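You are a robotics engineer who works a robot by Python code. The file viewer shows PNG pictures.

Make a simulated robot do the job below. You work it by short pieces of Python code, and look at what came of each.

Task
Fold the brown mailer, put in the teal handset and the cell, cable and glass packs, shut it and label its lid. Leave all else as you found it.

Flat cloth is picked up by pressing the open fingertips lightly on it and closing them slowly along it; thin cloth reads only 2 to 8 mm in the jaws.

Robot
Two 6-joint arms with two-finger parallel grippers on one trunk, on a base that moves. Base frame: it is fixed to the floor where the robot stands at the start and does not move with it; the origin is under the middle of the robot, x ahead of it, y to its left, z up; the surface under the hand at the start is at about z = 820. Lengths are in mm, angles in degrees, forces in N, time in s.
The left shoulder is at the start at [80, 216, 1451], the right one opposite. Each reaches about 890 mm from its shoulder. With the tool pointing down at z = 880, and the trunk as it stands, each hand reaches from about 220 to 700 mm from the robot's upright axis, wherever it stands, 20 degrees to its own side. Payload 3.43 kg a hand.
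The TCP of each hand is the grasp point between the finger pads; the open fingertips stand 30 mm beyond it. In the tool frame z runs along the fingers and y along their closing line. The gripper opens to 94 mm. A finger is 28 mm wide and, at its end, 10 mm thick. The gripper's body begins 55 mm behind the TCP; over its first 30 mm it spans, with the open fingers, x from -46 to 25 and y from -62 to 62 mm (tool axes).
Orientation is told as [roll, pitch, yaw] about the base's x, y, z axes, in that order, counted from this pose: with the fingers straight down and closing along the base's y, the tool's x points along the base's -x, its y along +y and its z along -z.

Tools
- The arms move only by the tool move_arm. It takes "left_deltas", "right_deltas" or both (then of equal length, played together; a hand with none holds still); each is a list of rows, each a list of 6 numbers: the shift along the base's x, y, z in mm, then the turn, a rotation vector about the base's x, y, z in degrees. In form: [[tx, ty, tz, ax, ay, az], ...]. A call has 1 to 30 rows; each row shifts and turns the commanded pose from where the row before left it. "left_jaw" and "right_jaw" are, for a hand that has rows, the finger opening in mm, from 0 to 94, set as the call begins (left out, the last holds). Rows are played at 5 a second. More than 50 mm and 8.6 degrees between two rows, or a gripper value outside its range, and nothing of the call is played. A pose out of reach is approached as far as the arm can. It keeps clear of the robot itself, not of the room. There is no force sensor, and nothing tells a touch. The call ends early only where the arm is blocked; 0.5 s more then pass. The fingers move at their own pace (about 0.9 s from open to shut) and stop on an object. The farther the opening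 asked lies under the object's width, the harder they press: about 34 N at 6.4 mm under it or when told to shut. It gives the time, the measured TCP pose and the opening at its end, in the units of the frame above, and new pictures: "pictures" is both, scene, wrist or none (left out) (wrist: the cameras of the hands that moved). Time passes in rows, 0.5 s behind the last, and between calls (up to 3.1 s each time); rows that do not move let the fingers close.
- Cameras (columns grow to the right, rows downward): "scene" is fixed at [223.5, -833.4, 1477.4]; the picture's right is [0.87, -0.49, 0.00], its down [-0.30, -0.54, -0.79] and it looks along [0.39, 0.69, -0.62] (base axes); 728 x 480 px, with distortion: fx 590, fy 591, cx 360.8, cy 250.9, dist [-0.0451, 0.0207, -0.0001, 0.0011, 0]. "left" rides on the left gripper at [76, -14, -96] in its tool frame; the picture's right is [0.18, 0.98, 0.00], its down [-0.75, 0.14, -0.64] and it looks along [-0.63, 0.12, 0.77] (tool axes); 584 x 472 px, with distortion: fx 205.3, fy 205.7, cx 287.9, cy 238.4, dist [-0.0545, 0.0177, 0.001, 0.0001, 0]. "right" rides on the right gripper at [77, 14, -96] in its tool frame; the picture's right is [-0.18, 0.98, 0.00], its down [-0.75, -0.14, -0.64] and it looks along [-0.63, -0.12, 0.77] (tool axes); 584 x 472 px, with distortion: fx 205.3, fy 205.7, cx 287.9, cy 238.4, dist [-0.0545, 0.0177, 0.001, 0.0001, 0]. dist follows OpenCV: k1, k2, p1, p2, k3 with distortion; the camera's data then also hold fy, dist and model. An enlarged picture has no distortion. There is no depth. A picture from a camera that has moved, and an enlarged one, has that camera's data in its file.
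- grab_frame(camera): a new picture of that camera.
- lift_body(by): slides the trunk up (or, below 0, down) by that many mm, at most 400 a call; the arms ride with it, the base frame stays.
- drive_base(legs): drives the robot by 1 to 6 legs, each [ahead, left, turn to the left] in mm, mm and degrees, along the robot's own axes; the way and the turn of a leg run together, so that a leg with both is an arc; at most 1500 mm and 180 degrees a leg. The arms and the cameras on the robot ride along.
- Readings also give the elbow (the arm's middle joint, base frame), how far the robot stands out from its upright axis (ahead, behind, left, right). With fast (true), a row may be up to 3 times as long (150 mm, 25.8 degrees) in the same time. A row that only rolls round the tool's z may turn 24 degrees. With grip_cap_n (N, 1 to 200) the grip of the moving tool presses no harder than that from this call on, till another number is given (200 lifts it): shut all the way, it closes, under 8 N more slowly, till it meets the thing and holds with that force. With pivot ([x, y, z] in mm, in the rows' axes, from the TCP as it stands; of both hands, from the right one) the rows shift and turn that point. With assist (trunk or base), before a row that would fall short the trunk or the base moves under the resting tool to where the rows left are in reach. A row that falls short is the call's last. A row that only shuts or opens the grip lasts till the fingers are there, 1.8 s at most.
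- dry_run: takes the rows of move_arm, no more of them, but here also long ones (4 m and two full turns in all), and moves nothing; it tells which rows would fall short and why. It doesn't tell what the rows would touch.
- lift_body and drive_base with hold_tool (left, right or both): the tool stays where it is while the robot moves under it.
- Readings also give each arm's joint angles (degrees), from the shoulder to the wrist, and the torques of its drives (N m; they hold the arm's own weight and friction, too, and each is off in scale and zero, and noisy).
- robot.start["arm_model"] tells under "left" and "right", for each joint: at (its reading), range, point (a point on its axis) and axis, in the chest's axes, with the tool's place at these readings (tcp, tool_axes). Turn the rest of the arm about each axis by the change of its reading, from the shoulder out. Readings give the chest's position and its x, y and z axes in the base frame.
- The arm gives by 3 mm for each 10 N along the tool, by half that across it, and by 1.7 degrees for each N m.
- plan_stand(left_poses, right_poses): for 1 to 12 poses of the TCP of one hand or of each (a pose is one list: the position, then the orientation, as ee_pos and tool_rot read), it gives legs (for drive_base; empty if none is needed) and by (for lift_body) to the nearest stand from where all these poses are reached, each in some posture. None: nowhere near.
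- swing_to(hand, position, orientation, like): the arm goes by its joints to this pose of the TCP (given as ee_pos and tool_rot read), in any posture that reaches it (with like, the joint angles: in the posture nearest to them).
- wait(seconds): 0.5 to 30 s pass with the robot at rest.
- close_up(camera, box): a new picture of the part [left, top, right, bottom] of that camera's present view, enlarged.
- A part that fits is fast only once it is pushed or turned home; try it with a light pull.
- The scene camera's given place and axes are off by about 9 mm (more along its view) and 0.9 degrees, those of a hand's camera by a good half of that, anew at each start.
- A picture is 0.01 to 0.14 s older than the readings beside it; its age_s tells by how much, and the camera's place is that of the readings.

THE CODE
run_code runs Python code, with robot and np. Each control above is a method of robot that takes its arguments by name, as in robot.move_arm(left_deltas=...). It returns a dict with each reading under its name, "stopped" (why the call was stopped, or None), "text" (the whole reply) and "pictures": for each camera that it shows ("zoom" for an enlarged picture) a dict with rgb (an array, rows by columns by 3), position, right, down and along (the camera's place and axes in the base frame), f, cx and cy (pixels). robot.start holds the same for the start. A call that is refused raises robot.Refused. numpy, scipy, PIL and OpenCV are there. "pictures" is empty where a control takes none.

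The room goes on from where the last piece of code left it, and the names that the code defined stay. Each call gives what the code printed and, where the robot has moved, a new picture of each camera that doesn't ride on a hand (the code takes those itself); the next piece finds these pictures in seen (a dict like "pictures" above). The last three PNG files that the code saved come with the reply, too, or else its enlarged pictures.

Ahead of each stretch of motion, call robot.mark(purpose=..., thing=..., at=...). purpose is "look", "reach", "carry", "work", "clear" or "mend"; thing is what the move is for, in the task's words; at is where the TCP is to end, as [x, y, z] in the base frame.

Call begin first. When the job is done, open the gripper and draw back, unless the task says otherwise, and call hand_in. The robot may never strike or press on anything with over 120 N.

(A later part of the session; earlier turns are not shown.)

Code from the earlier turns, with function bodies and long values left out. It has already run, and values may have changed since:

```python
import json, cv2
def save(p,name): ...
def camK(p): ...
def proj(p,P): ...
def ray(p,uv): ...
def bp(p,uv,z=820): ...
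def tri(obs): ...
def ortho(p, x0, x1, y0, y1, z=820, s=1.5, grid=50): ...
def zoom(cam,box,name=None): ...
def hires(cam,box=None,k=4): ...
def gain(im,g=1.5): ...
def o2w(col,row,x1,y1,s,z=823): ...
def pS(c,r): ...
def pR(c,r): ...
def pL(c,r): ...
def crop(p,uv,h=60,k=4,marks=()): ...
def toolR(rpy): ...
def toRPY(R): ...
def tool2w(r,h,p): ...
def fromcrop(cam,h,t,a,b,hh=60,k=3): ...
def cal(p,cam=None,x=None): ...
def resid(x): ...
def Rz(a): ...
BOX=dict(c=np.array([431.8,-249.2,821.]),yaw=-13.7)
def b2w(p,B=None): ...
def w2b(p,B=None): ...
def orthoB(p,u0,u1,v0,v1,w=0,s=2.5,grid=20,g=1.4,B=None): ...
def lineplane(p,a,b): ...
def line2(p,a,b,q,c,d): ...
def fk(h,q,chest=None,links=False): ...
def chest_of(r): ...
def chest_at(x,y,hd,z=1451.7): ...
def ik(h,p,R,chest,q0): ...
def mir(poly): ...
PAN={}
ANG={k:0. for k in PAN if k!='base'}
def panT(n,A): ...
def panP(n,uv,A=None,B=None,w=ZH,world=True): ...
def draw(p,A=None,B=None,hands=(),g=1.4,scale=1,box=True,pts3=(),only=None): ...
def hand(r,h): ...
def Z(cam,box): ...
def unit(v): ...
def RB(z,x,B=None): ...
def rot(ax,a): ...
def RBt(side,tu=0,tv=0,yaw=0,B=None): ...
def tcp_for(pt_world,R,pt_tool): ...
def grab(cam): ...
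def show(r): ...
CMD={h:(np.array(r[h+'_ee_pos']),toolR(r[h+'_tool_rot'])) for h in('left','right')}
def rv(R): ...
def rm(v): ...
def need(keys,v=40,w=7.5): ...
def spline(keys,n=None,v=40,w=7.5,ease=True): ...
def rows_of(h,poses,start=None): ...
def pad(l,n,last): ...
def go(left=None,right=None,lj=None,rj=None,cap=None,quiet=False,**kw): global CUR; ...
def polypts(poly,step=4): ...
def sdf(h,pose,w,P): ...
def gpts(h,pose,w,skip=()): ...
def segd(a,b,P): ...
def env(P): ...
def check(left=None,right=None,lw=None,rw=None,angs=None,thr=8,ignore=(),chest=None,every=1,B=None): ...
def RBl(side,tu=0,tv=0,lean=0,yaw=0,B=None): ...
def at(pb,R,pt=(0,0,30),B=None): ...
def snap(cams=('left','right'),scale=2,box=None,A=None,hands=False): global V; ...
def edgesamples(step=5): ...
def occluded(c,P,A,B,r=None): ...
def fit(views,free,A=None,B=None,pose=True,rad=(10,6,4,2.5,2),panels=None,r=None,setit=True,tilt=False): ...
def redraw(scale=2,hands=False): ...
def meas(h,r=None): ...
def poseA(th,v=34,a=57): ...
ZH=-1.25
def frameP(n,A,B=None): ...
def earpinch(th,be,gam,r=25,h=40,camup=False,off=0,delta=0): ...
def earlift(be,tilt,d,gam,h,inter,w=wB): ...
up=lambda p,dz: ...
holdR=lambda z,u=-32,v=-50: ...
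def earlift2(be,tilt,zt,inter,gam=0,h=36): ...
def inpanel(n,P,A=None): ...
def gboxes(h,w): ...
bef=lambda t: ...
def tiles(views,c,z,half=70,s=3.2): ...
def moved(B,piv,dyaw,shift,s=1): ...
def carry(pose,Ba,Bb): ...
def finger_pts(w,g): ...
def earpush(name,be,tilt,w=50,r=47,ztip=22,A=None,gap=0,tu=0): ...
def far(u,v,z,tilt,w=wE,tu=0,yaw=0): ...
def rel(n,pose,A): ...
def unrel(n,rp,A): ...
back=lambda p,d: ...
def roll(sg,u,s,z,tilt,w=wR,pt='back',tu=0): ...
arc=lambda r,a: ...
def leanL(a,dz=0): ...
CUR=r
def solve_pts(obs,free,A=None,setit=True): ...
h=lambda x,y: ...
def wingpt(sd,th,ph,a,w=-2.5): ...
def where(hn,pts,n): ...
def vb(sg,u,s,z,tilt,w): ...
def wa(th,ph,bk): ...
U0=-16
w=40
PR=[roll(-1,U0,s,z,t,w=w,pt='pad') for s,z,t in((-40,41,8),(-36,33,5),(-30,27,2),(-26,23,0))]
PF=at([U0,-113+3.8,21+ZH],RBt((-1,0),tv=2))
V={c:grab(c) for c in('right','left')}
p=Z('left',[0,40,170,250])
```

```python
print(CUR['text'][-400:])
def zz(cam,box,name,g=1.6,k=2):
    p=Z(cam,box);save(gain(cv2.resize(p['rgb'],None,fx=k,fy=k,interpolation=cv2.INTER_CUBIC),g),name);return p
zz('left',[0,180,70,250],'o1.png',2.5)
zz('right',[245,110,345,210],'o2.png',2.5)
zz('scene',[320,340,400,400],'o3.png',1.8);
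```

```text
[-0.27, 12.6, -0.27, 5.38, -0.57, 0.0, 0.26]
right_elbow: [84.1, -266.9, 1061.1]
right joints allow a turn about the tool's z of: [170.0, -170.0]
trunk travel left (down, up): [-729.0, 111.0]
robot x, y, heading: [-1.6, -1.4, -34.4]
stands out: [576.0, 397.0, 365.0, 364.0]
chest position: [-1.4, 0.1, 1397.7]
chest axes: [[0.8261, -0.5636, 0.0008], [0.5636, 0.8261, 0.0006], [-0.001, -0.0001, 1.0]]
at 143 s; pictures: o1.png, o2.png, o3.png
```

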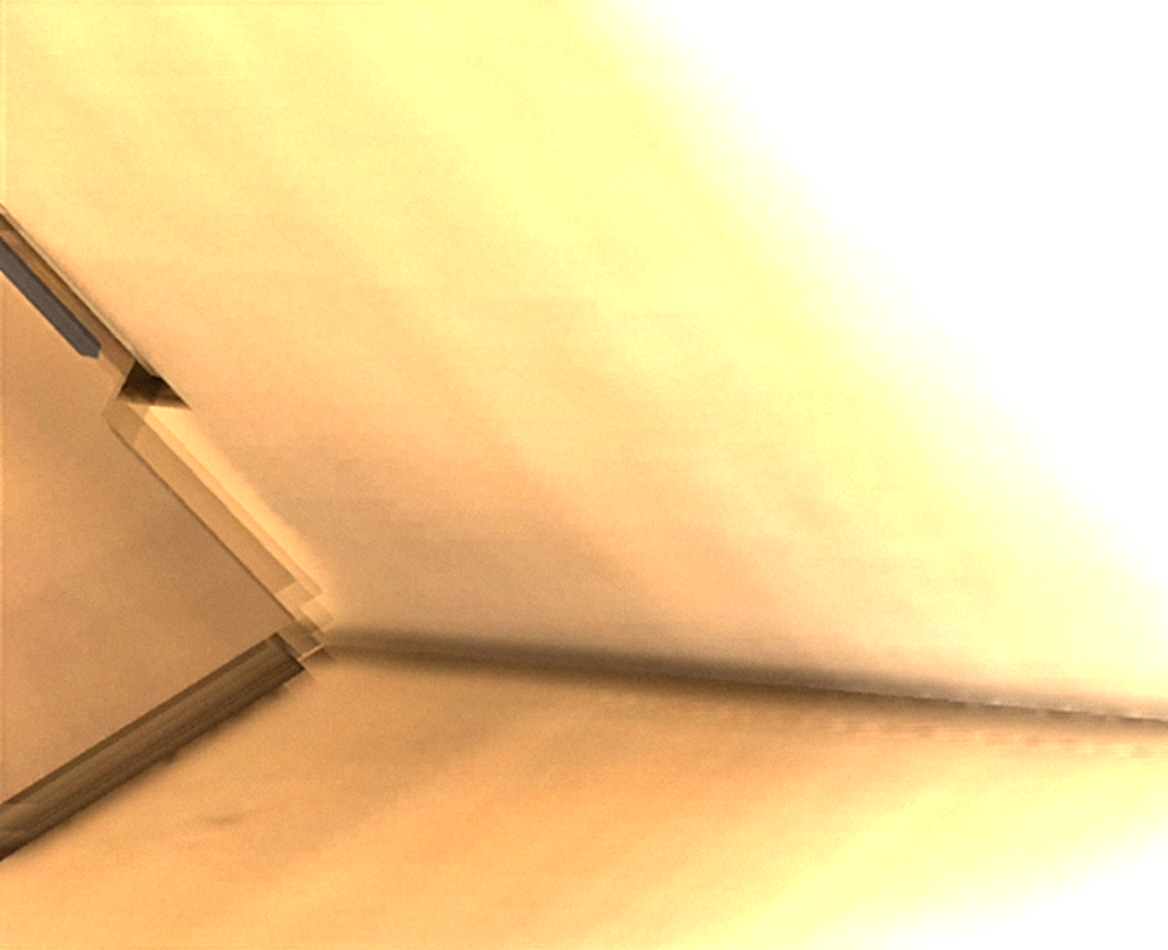

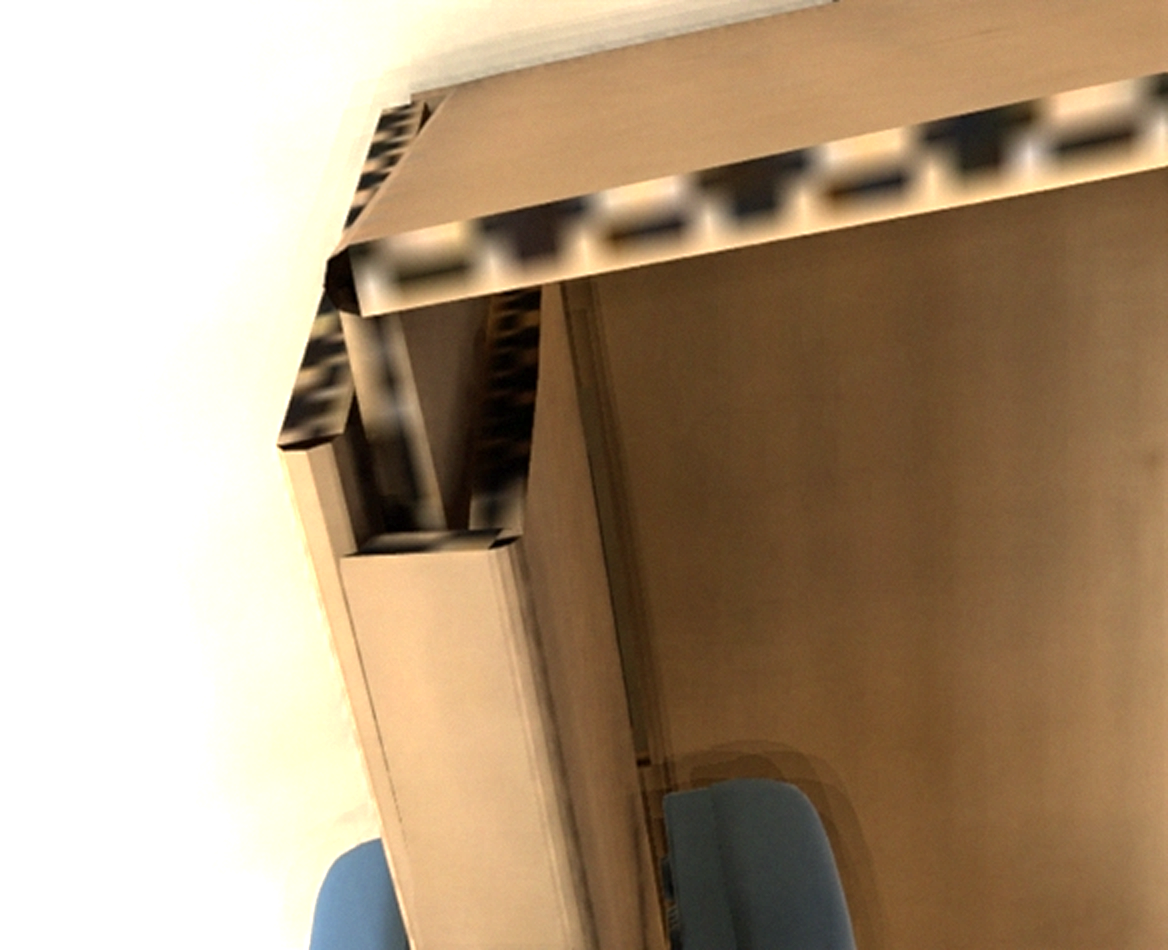

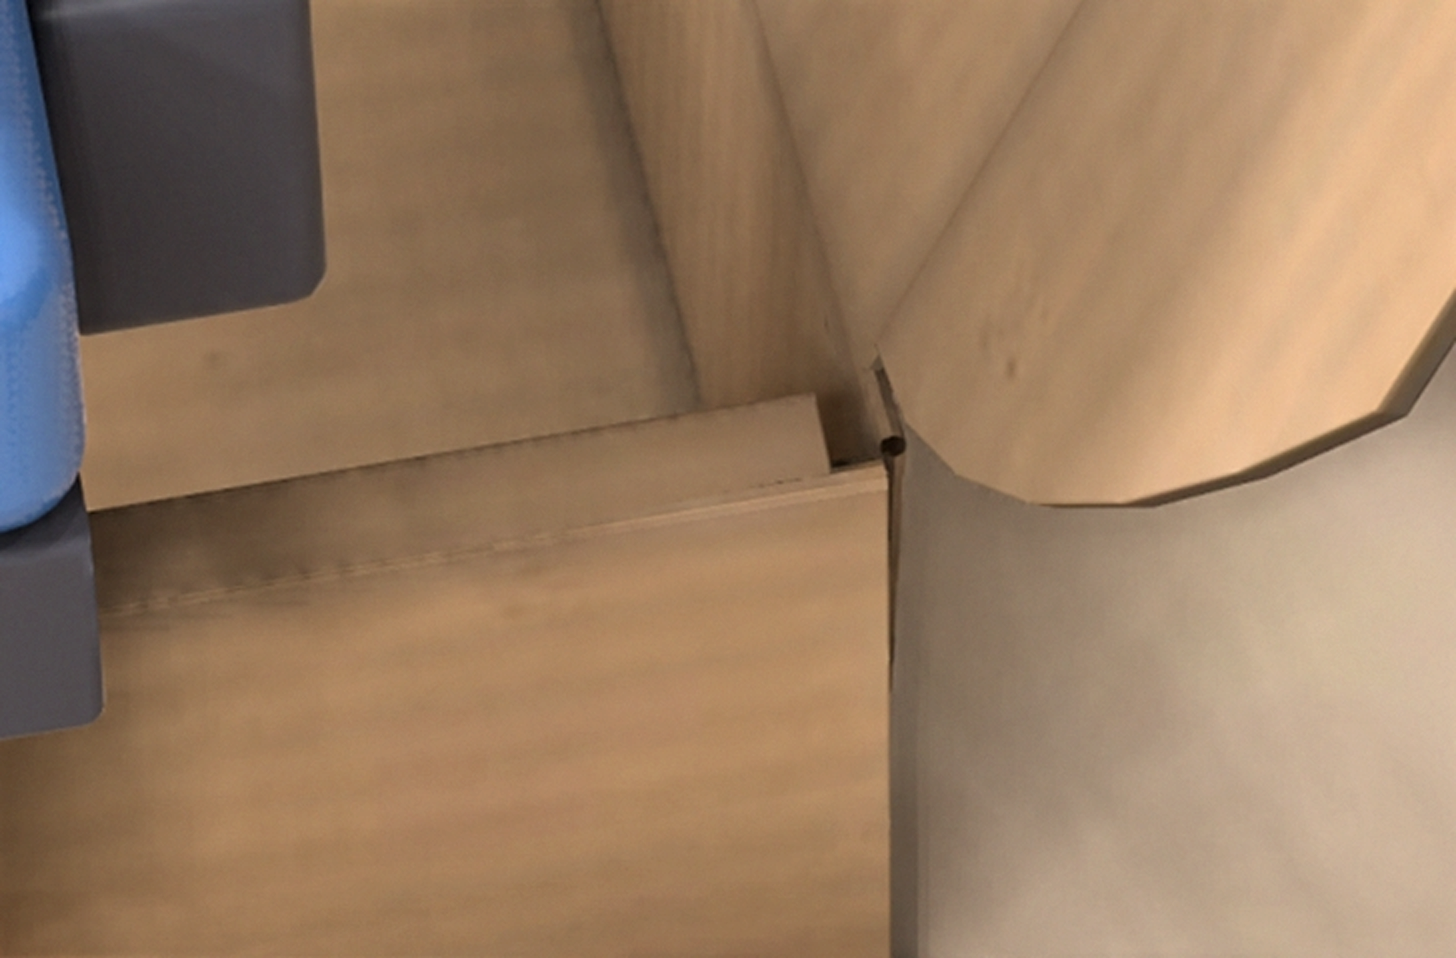

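```python
PR=[CMD['right']]+[up(CMD['right'],-d) for d in(4,8,12,14)]
robot.mark(purpose='work',thing='tabs of the right inner wall',at=[float(x) for x in PR[-1][0]])
go(right=PR,cap=14)
zz('left',[0,180,70,250],'o1.png',2.)
zz('right',[245,120,345,220],'o2.png',2.5)
zz('scene',[320,340,400,400],'o3.png',1.8);
```

```text
t 144.5 stopped None
  left [ 493.1 -175.9  852.7] [-0.1, 0.0, -20.6] w 6.6 B [ 25.9 112.3  30.4] err [-1.6 -2.8 -0.1] rot 0.5 
     q [-10.8, 12.7, 0.0, 85.0, 0.1, -97.7, 24.6] tq [1.95, 8.15, 1.31, 3.72, -0.78, -0.4, 0.24]
  right [ 384.7 -375.   865.3] [-1.9, 0.0, -18.0] w 14.4 B [ -14.9 -110.7   43. ] err [ 0.3 -2.8  7.3] rot 0.2 
     q [-16.1, 18.0, 0.0, 79.4, -1.9, -97.4, -0.4] tq [0.08, 7.71, -0.23, 1.63, -0.36, 0.34, 0.28]
  chest [-2.2, 1.3, 1397.6] [-1.5, -1.2, -34.4]
at 145 s; pictures: scene, o1.png, o2.png, o3.png
```

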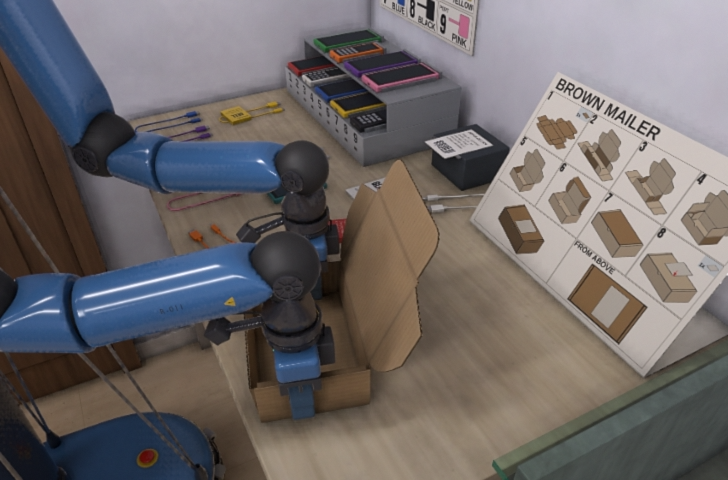

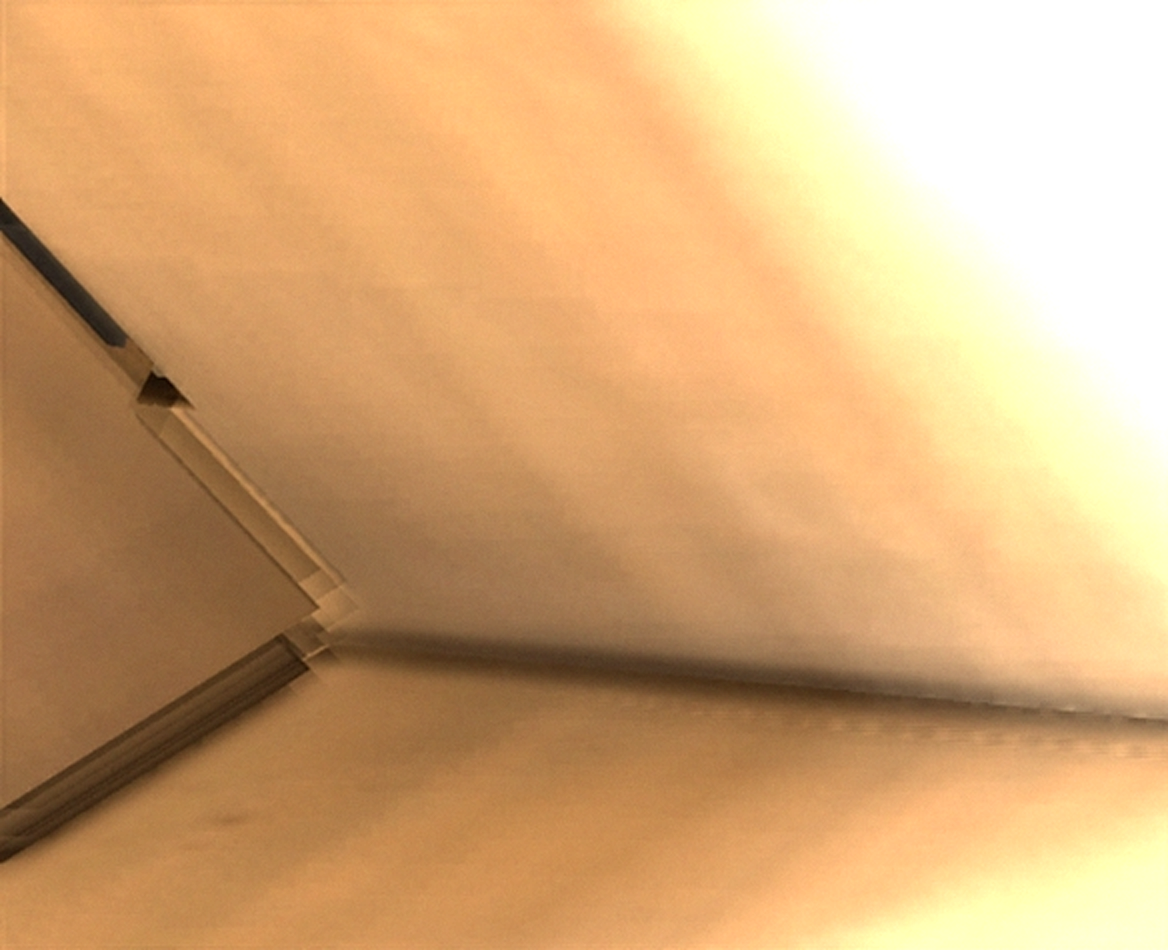

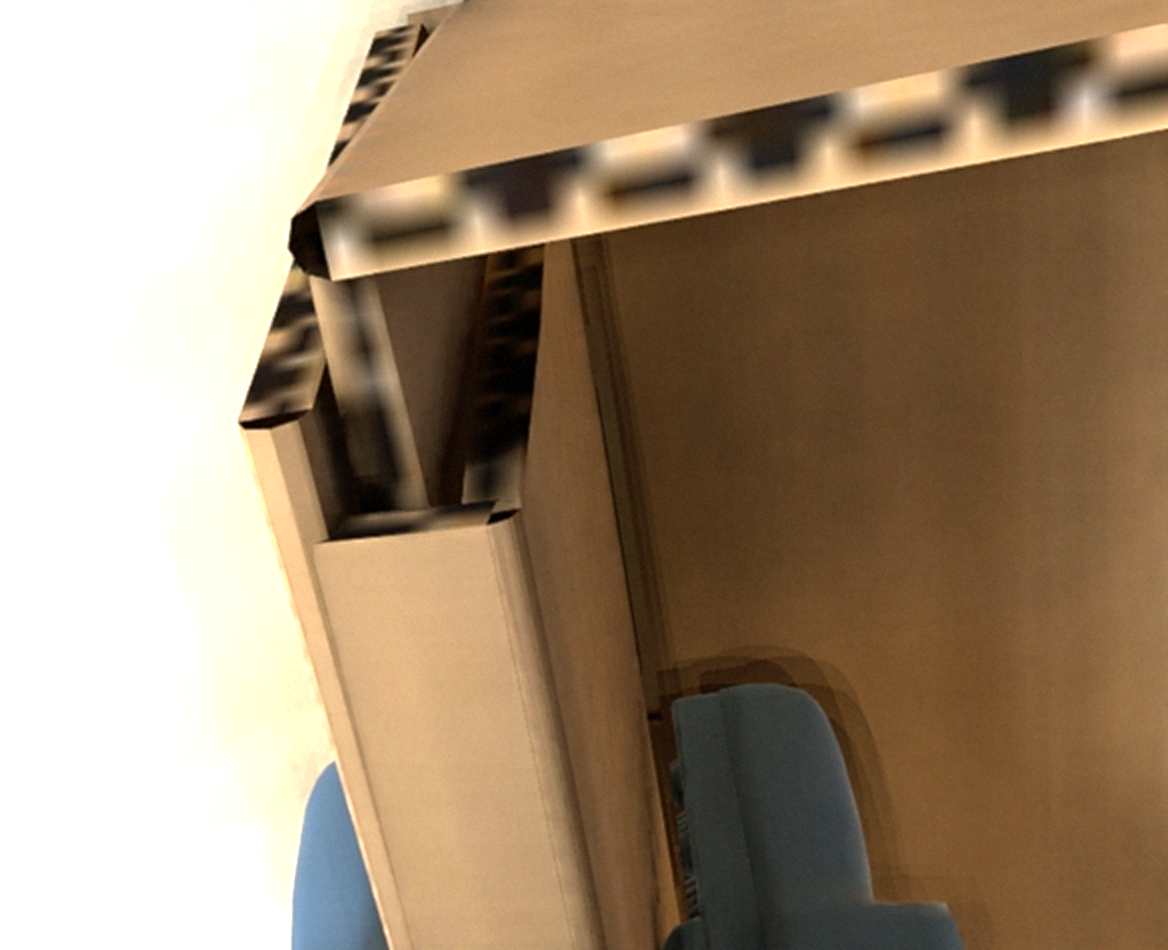

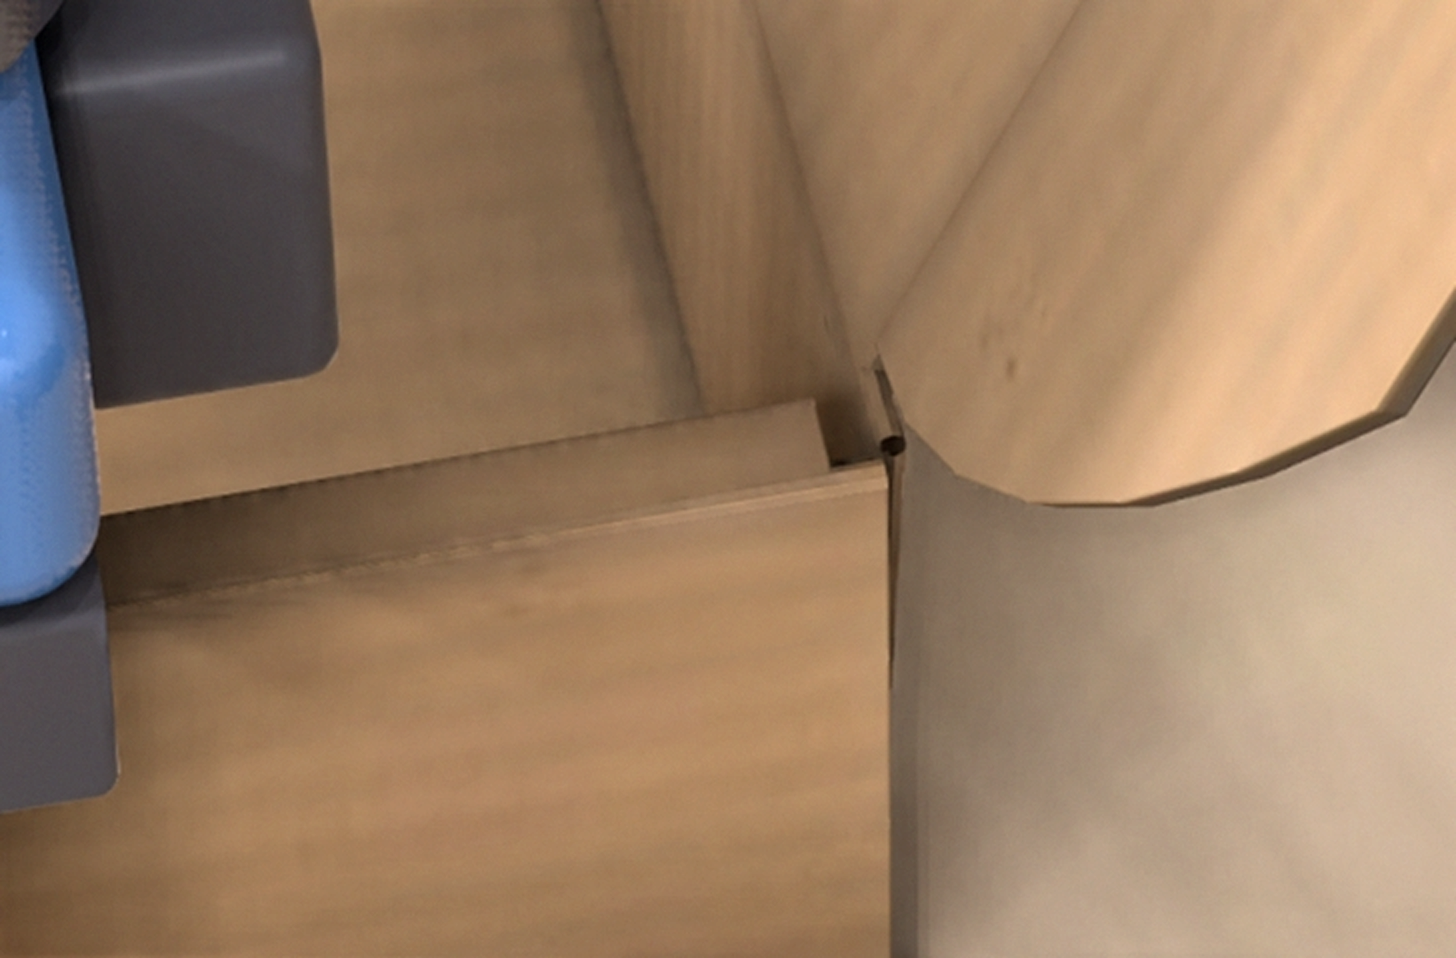

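```python
print(CUR['text'][:300])
V={c:grab(c) for c in('right','left')}
V['zoom']=Z('scene',[200,230,460,460])
pn=[n for n in PAN if n not in('rimR','inR','earFR','earBR')]
fit(list(V.values()),['earFL','front','back','lid','outR'],panels=pn,rad=(5,3,2,2))
p=Z('left',[0,180,70,250]);q=cal(p)
im=gain(cv2.resize(p['rgb'],None,fx=2,fy=2,interpolation=cv2.INTER_CUBIC),1.7)
c=im[130:730,0:450];save(cv2.resize(c,None,fx=2,fy=2,interpolation=cv2.INTER_CUBIC),'o1.png')
P0=np.array([49,-105,0.]);u0=proj(q,b2w(P0))*2;print(u0,[np.round(proj(q,b2w(P0+d))*2-u0,1) for d in np.eye(3)])
print(np.round(proj(q,b2w([[66,-105.75,0],[70,-111,0]]))*2))
p=Z('right',[275,130,335,200]);save(gain(cv2.resize(p['rgb'],None,fx=2,fy=2,interpolation=cv2.INTER_CUBIC),4),'o2.png')
```

```text
t: 144.5
left_ee_pos: [493.1, -175.9, 852.7]
left_tool_rot: [-0.1, 0.0, -20.6]
left_gripper_width: 6.6
left_joint angles: [-10.8, 12.7, 0.0, 85.0, 0.1, -97.7, 24.6]
left_joint torques: [1.95, 8.15, 1.31, 3.72, -0.78, -0.4, 0.24]
left_elbow: [265.5, 53.2, 1049.4]
right_ee_pos: [384.7, -375.0, 865.3]

fit c [ 432.  -277.7  822.3] yaw -17.9 {'earFL': 80.7, 'front': 84.0, 'back': 86.4, 'lid': -20.7, 'outR': 91.6} med 0.41 961
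[ -3.18 282.89] [array([15. , 16.1]), array([20.6,  2.3]), array([-21.2,   9.2])]
[[221. 537.]
 [174. 582.]]
at 145 s; pictures: o1.png, o2.png
```

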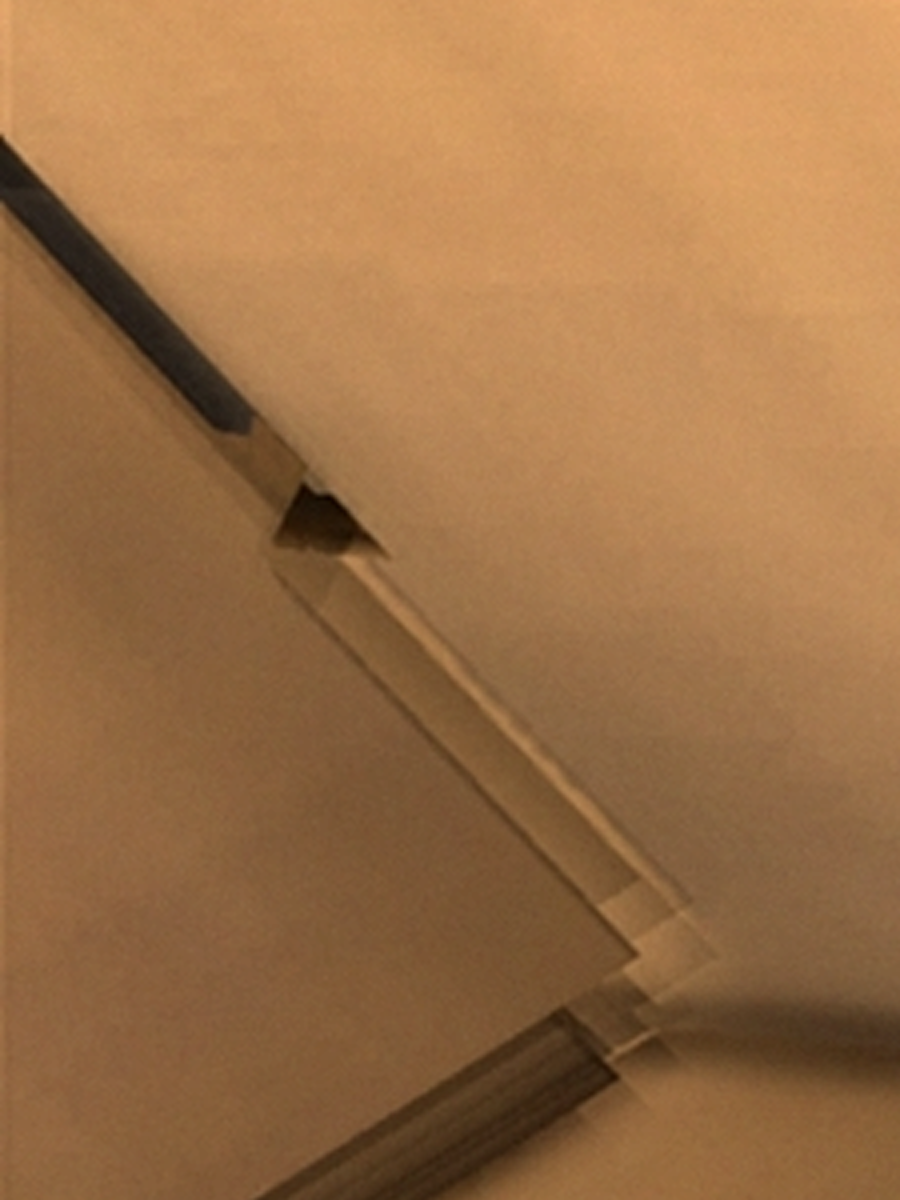

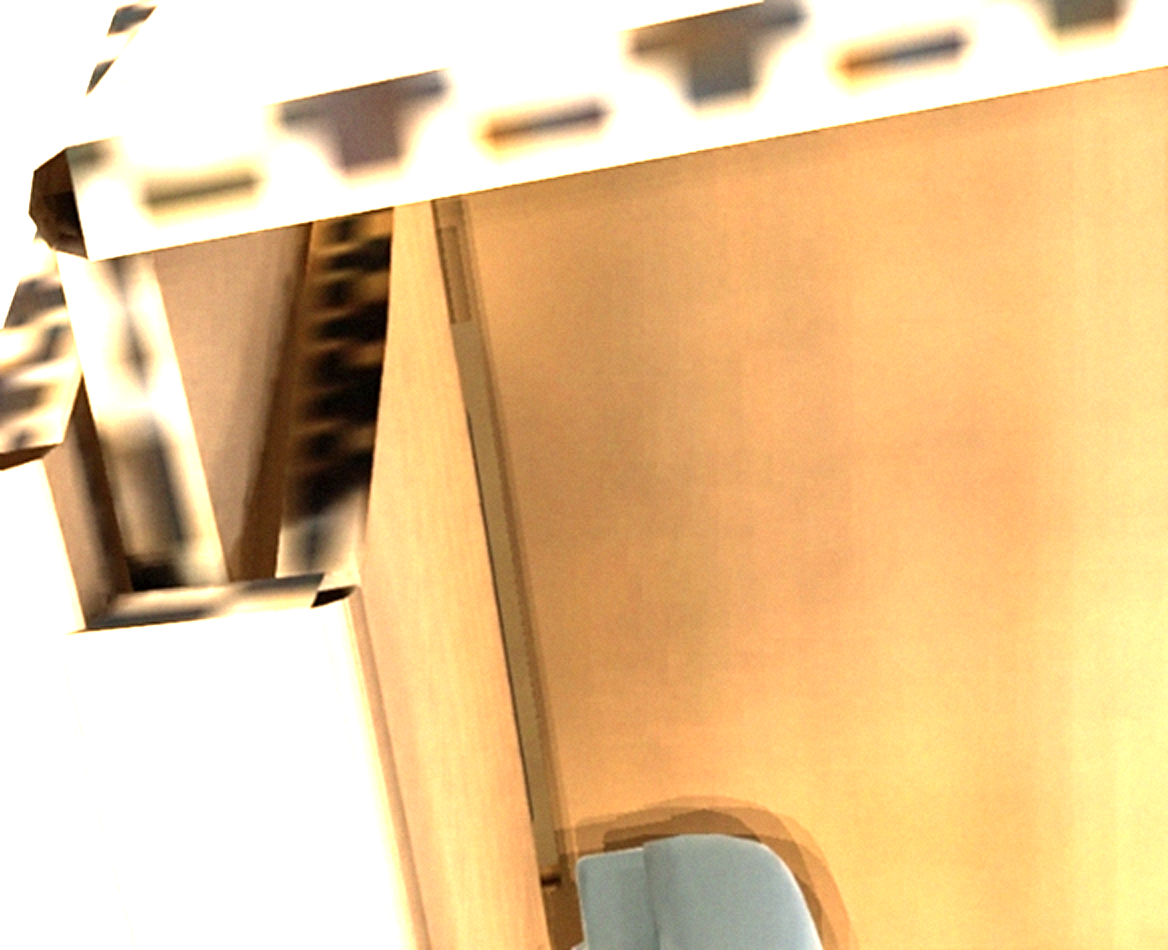

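```python
ANG.update(outR=90,rimR=90,inR=90,earFR=90,earBR=90)
B0=dict(c=BOX['c'].copy(),yaw=BOX['yaw'])
# cable loop and pack in the box frame
pl=cal(V['left'])
save(orthoB(pl,-130,130,120,330,s=3,g=1.1),'o1.png')
def tiltT(al,B=None,lift=0):
    B=B or BOX;Q=rot(Rz(B['yaw'])@[1,0,0],al);o=b2w([0,-114.25,-2.5],B)
    return lambda p:(o+Q@(p[0]-o)+[0,0,lift],Q@p[1])
B1=dict(c=B0['c']+[-6,-22,0],yaw=B0['yaw']);B2=dict(c=B0['c']+[0,-62,0],yaw=B0['yaw'])
RN=meas('right');RN=(RN[0]+[0.3,1.5,0.7],RN[1])   # neutral command for the present grip
print(RN[0],CMD['right'][0])
r1=carry(RN,B0,B1);r2=carry(RN,B0,B2);AL=13
r3=tiltT(AL,B2,1.5)(r2)
PR=[up(CMD['right'],4),RN,RN,RN,RN]+spline([RN,up(r1,1),up(r2,1.5)],4)+spline([up(r2,1.5),r3],4)
BOX.update(B2);T=tiltT(AL,B2,1.5)
wL=62
l_st=T(roll(1,0,152,-14,63,w=wL))
BOX.update(B0)
l0=CMD['left'];l1=up(l0,80)
l2=at([12,190,112],RBt((-1,0),tv=18),(0,0,30))
l3=at([15,250,75],RBt((-1,0),tv=42),(0,0,30))
print(np.round(w2b(l_st[0]+l_st[1]@[0,0,30]),1))
PL=[l0,l0]+spline([l0,up(l0,45),(l1[0]+[2,6,4],l1[1]),l2,l3,l_st],12)
check(left=PL,right=PR,lw=wL,thr=6,ignore=('outR','rimR','inR','earFR','earBR','base'))
```

```text
[ 385.  -373.5  866. ] [ 384.41 -372.21  858.03]
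[ 19.1 225.5  40.5]
 0 |L J[-11  13  85   0 -97  25] outL:tip 1.2 table 2.9 |R J[-16  18  79  -2 -97   0]
 1 |L J[-11  13  85   0 -97  25] outL:tip 1.2 table 2.9 |R J[-16  18  79  -2 -98   0]
 2 |L J[ -11   13   88    0 -101   25] |R J[-16  18  79  -2 -98   0]
 3 |L J[ -10   14   93    0 -107   25] |R J[-16  18  79  -2 -98   0]
 4 |L J[ -10   14   98    0 -112   24] |R J[-16  18  79  -2 -98   0]
 5 |L J[  -5   12  103    6 -113   23] |R J[-15  18  80  -2 -98  -2]
 6 |L J[   1    9  108   12 -114   20] |R J[-12  19  78  -2 -97  -4]
 7 |L J[   8    7  111   19 -114   17] |R J[-10  21  75  -2 -96  -6]
 8 |L J[  14    5  111   26 -113   13] |R J[ -9  22  74  -2 -96  -7]
 9 |L J[  21    5  108   32 -112    8] |R J[ -8  22  73   1 -96  -8]
10 |L J[  26    5  103   38 -110    3] |R J[ -6  23  72   5 -96 -10]
11 |L J[  30    5   97   43 -108   -2] |R J[ -4  24  71   9 -97 -12]
12 |L J[  30    5   90   48 -104   -5] |R J[ -3  24  70  11 -97 -12]
13 |L J[  30    6   86   49 -101   -7] |R J[ -3  24  70  11 -97 -12]
at 145 s; pictures: o1.png
```

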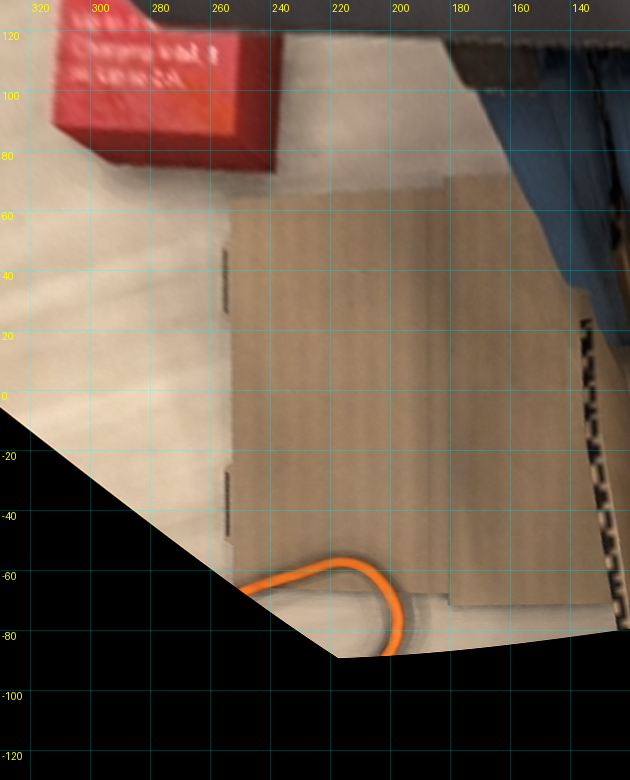

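```python
l1=at([26,118,82],RBt((-1,0),tv=1,tu=-4),(0,0,30))
l2=at([16,185,108],RBt((-1,0),tv=17,tu=-7),(0,0,30))
l3=at([18,245,78],RBt((-1,0),tv=40,tu=-3),(0,0,30))
PL=[l0,l0]+spline([l0,up(l0,40),l1,l2,l3],9)
PR=[up(CMD['right'],4),RN,RN,RN,RN,RN]+spline([RN,up(r1,1),up(r2,1.5)],5)
check(left=PL,right=PR,lw=wL,thr=6,ignore=('outR','rimR','inR','earFR','earBR','base'))
print(robot.dry_run(left_deltas=rows_of('left',PL),right_deltas=rows_of('right',PR))['text'][:300])
robot.mark(purpose='carry',thing='brown mailer',at=[float(x) for x in r2[0]])
go(left=PL,right=PR,lj=wL,cap=200)
BOX.update(B2);ANG.update(earBL=81,back=84)
V={c:grab(c) for c in('left','right')}
V['zoom']=Z('scene',[170,200,470,470])
redraw()
```

```text
0 |L J[-11  13  85   0 -97  25] outL:tip 1.2 table 2.9 |R J[-16  18  79  -2 -97   0]
 1 |L J[-11  13  85   0 -97  25] outL:tip 1.2 table 2.9 |R J[-16  18  79  -2 -98   0]
 2 |L J[ -11   13   88    0 -101   25] |R J[-16  18  79  -2 -98   0]
 3 |L J[ -11   13   96    0 -107   26] |R J[-16  18  79  -2 -98   0]
 4 |L J[ -10   11  103    1 -108   27] |R J[-16  18  79  -2 -98   0]
 5 |L J[  -3    7  110    8 -108   23] |R J[-16  18  79  -2 -98   0]
 6 |L J[   6    3  115   16 -107   17] |R J[-15  18  80  -2 -98  -2]
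 7 |L J[  14    2  114   24 -107   13] |R J[-13  19  79  -2 -98  -3]
 8 |L J[  21    2  110   32 -107    8] |R J[-11  20  77  -2 -97  -5]
 9 |L J[  27    3  104   39 -106    2] |R J[-10  21  75  -2 -96  -7]
10 |L J[  29    3  101   41 -106    0] |R J[ -9  22  74  -2 -96  -7]
every row is in reach
t 147.7 stopped None
  left [528.1 -31.1 920.2] [-40.0, -2.2, -16.3] w 62.2 B [ 15.5 264.2  97.9] err [-0.9  0.2 -3. ] rot 0.3 
     q [28.8, 2.9, 0.0, 101.1, 41.4, -105.9, -0.4] tq [0.55, 7.81, 1.29, 5.73, 0.39, 0.2, 0.13]
  right [ 384.8 -437.4  865.8] [-1.7, -0.2, -17.7] w 12.7 B [   4.3 -166.5   43.5] err [-0.2 -1.9 -1.7] rot 0.4 
     q [-9.0, 21.7, 0.0, 74.5, -1.7, -95.8, -7.7] tq [-0.43, 16.59, -0.18, 5.91, -0.28, 0.07, 0.29]
  chest [-0.5, -1.0, 1396.7] [-1.5, -1.2, -34.4]
at 148 s; pictures: scene, o1.png, o2.png, o3.png
```

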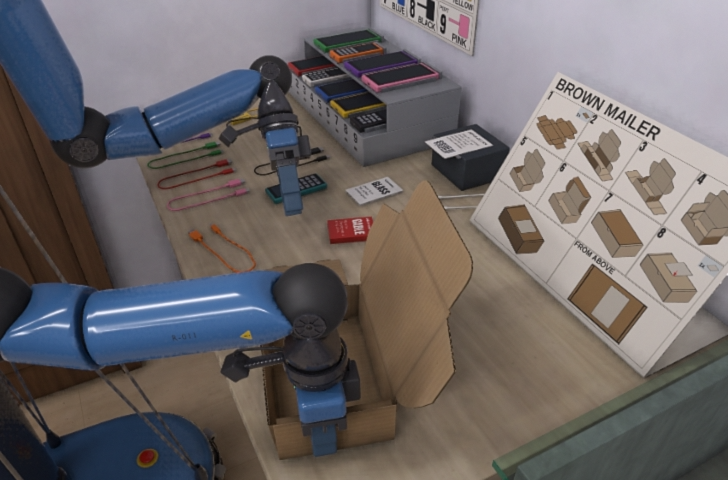

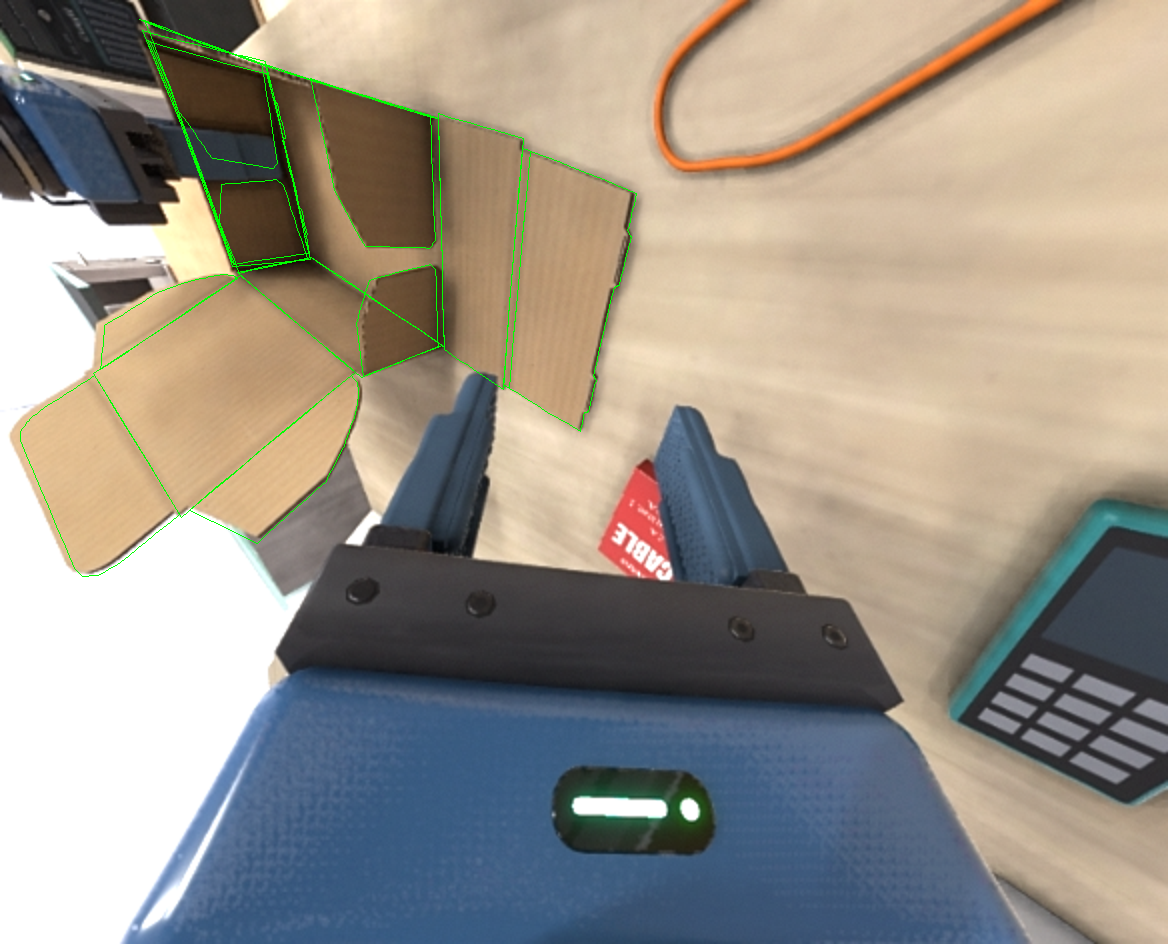

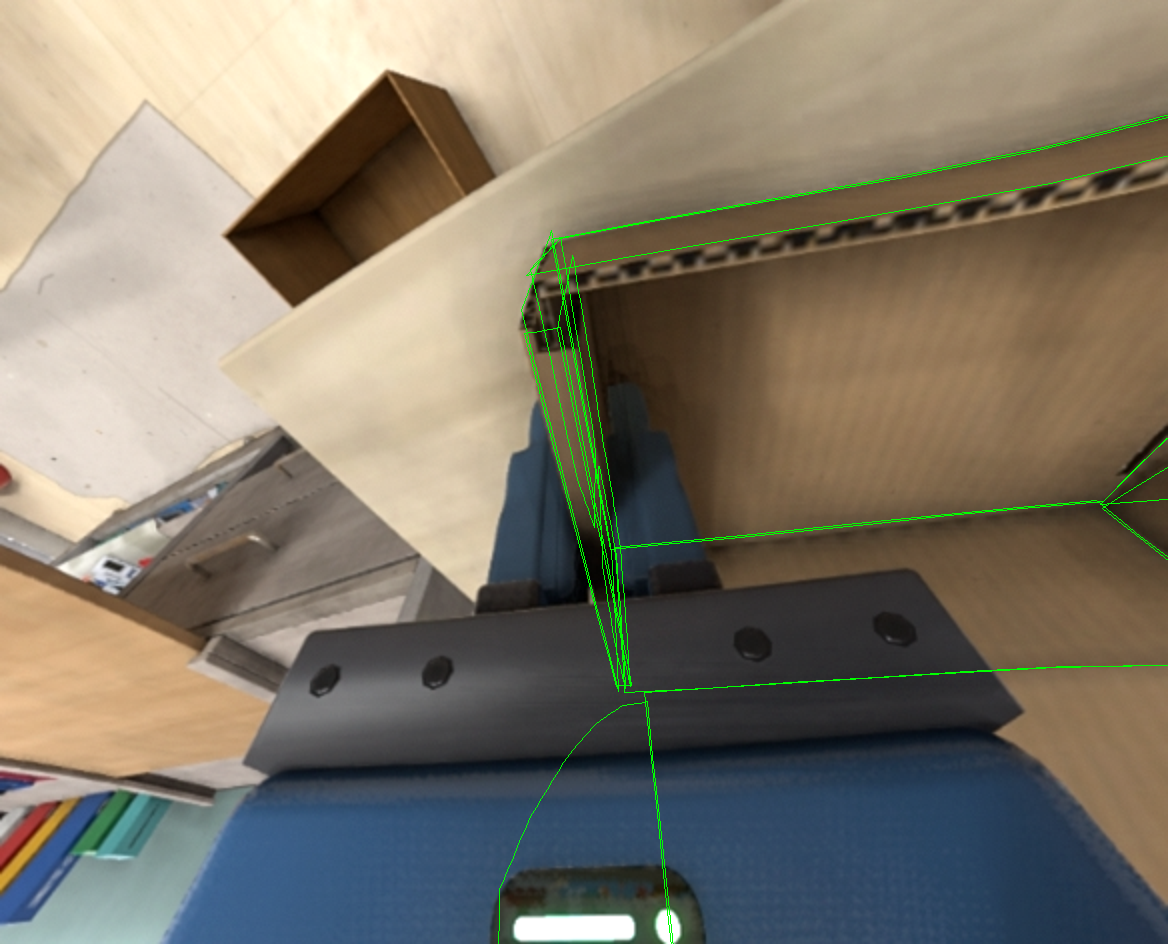

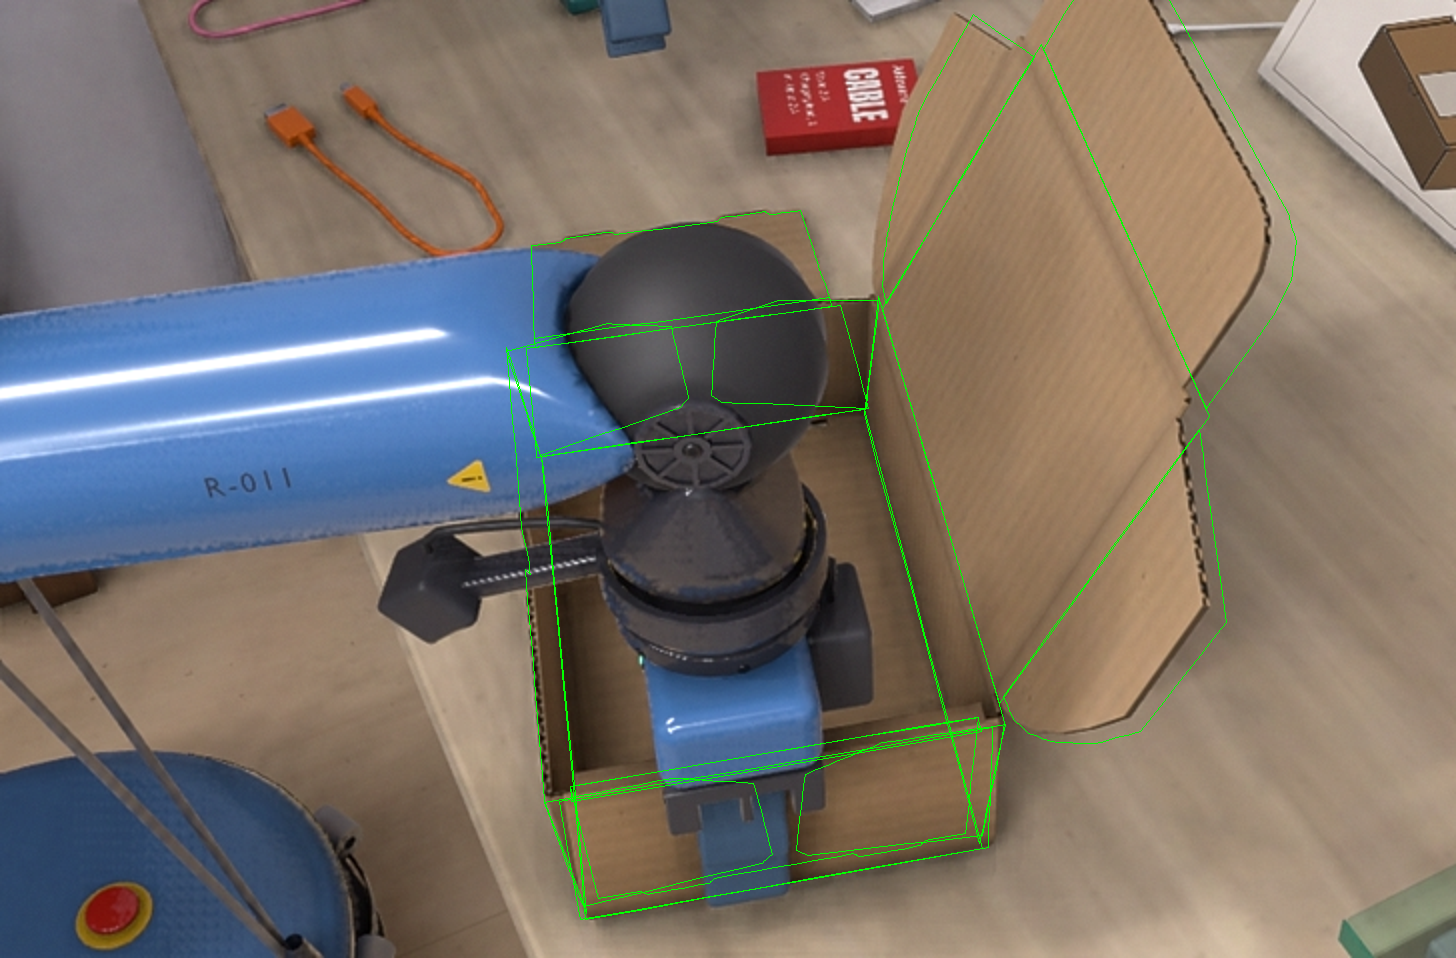

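```python
ANG.update(back=86.5)
pn=[n for n in PAN if n not in('rimR','inR','earFR','earBR')]
fit(list(V.values()),['earFL','earBL','front','back','lid','outR','outL'],panels=pn,rad=(5,3,2,2))
zz('left',[110,20,190,140],'o1.png',2.2)
zz('right',[245,120,345,220],'o2.png',2.2)
for e,wl in(('earFL','front'),('earBL','back')):
    su=1 if e[3]=='B' else -1
    for uv in((su*75,174),(su*79,178.5)):
        p=panP(e,uv,w=-2.5,world=False);s,z=p[1]-113,p[2]-ZH;print(e,round(s,1),round(z,1),np.degrees(np.arctan2(z,s)-np.arcsin(1.25/np.hypot(s,z))).round(0))
HL2=hires('left');save(HL2,'o3.png')
```

```text
fit c [ 432.5 -339.2  822.3] yaw -17.8 {'earFL': 81.1, 'earBL': 78.3, 'front': 84.0, 'back': 85.5, 'lid': -19.5, 'outR': 88.7, 'outL': -0.1} med 0.50 1548
earFL 8.5 10.5 46.0
earFL 9.2 14.9 54.0
earBL 11.6 8.9 33.0
earBL 12.5 13.2 43.0
at 148 s; pictures: o1.png, o2.png
```

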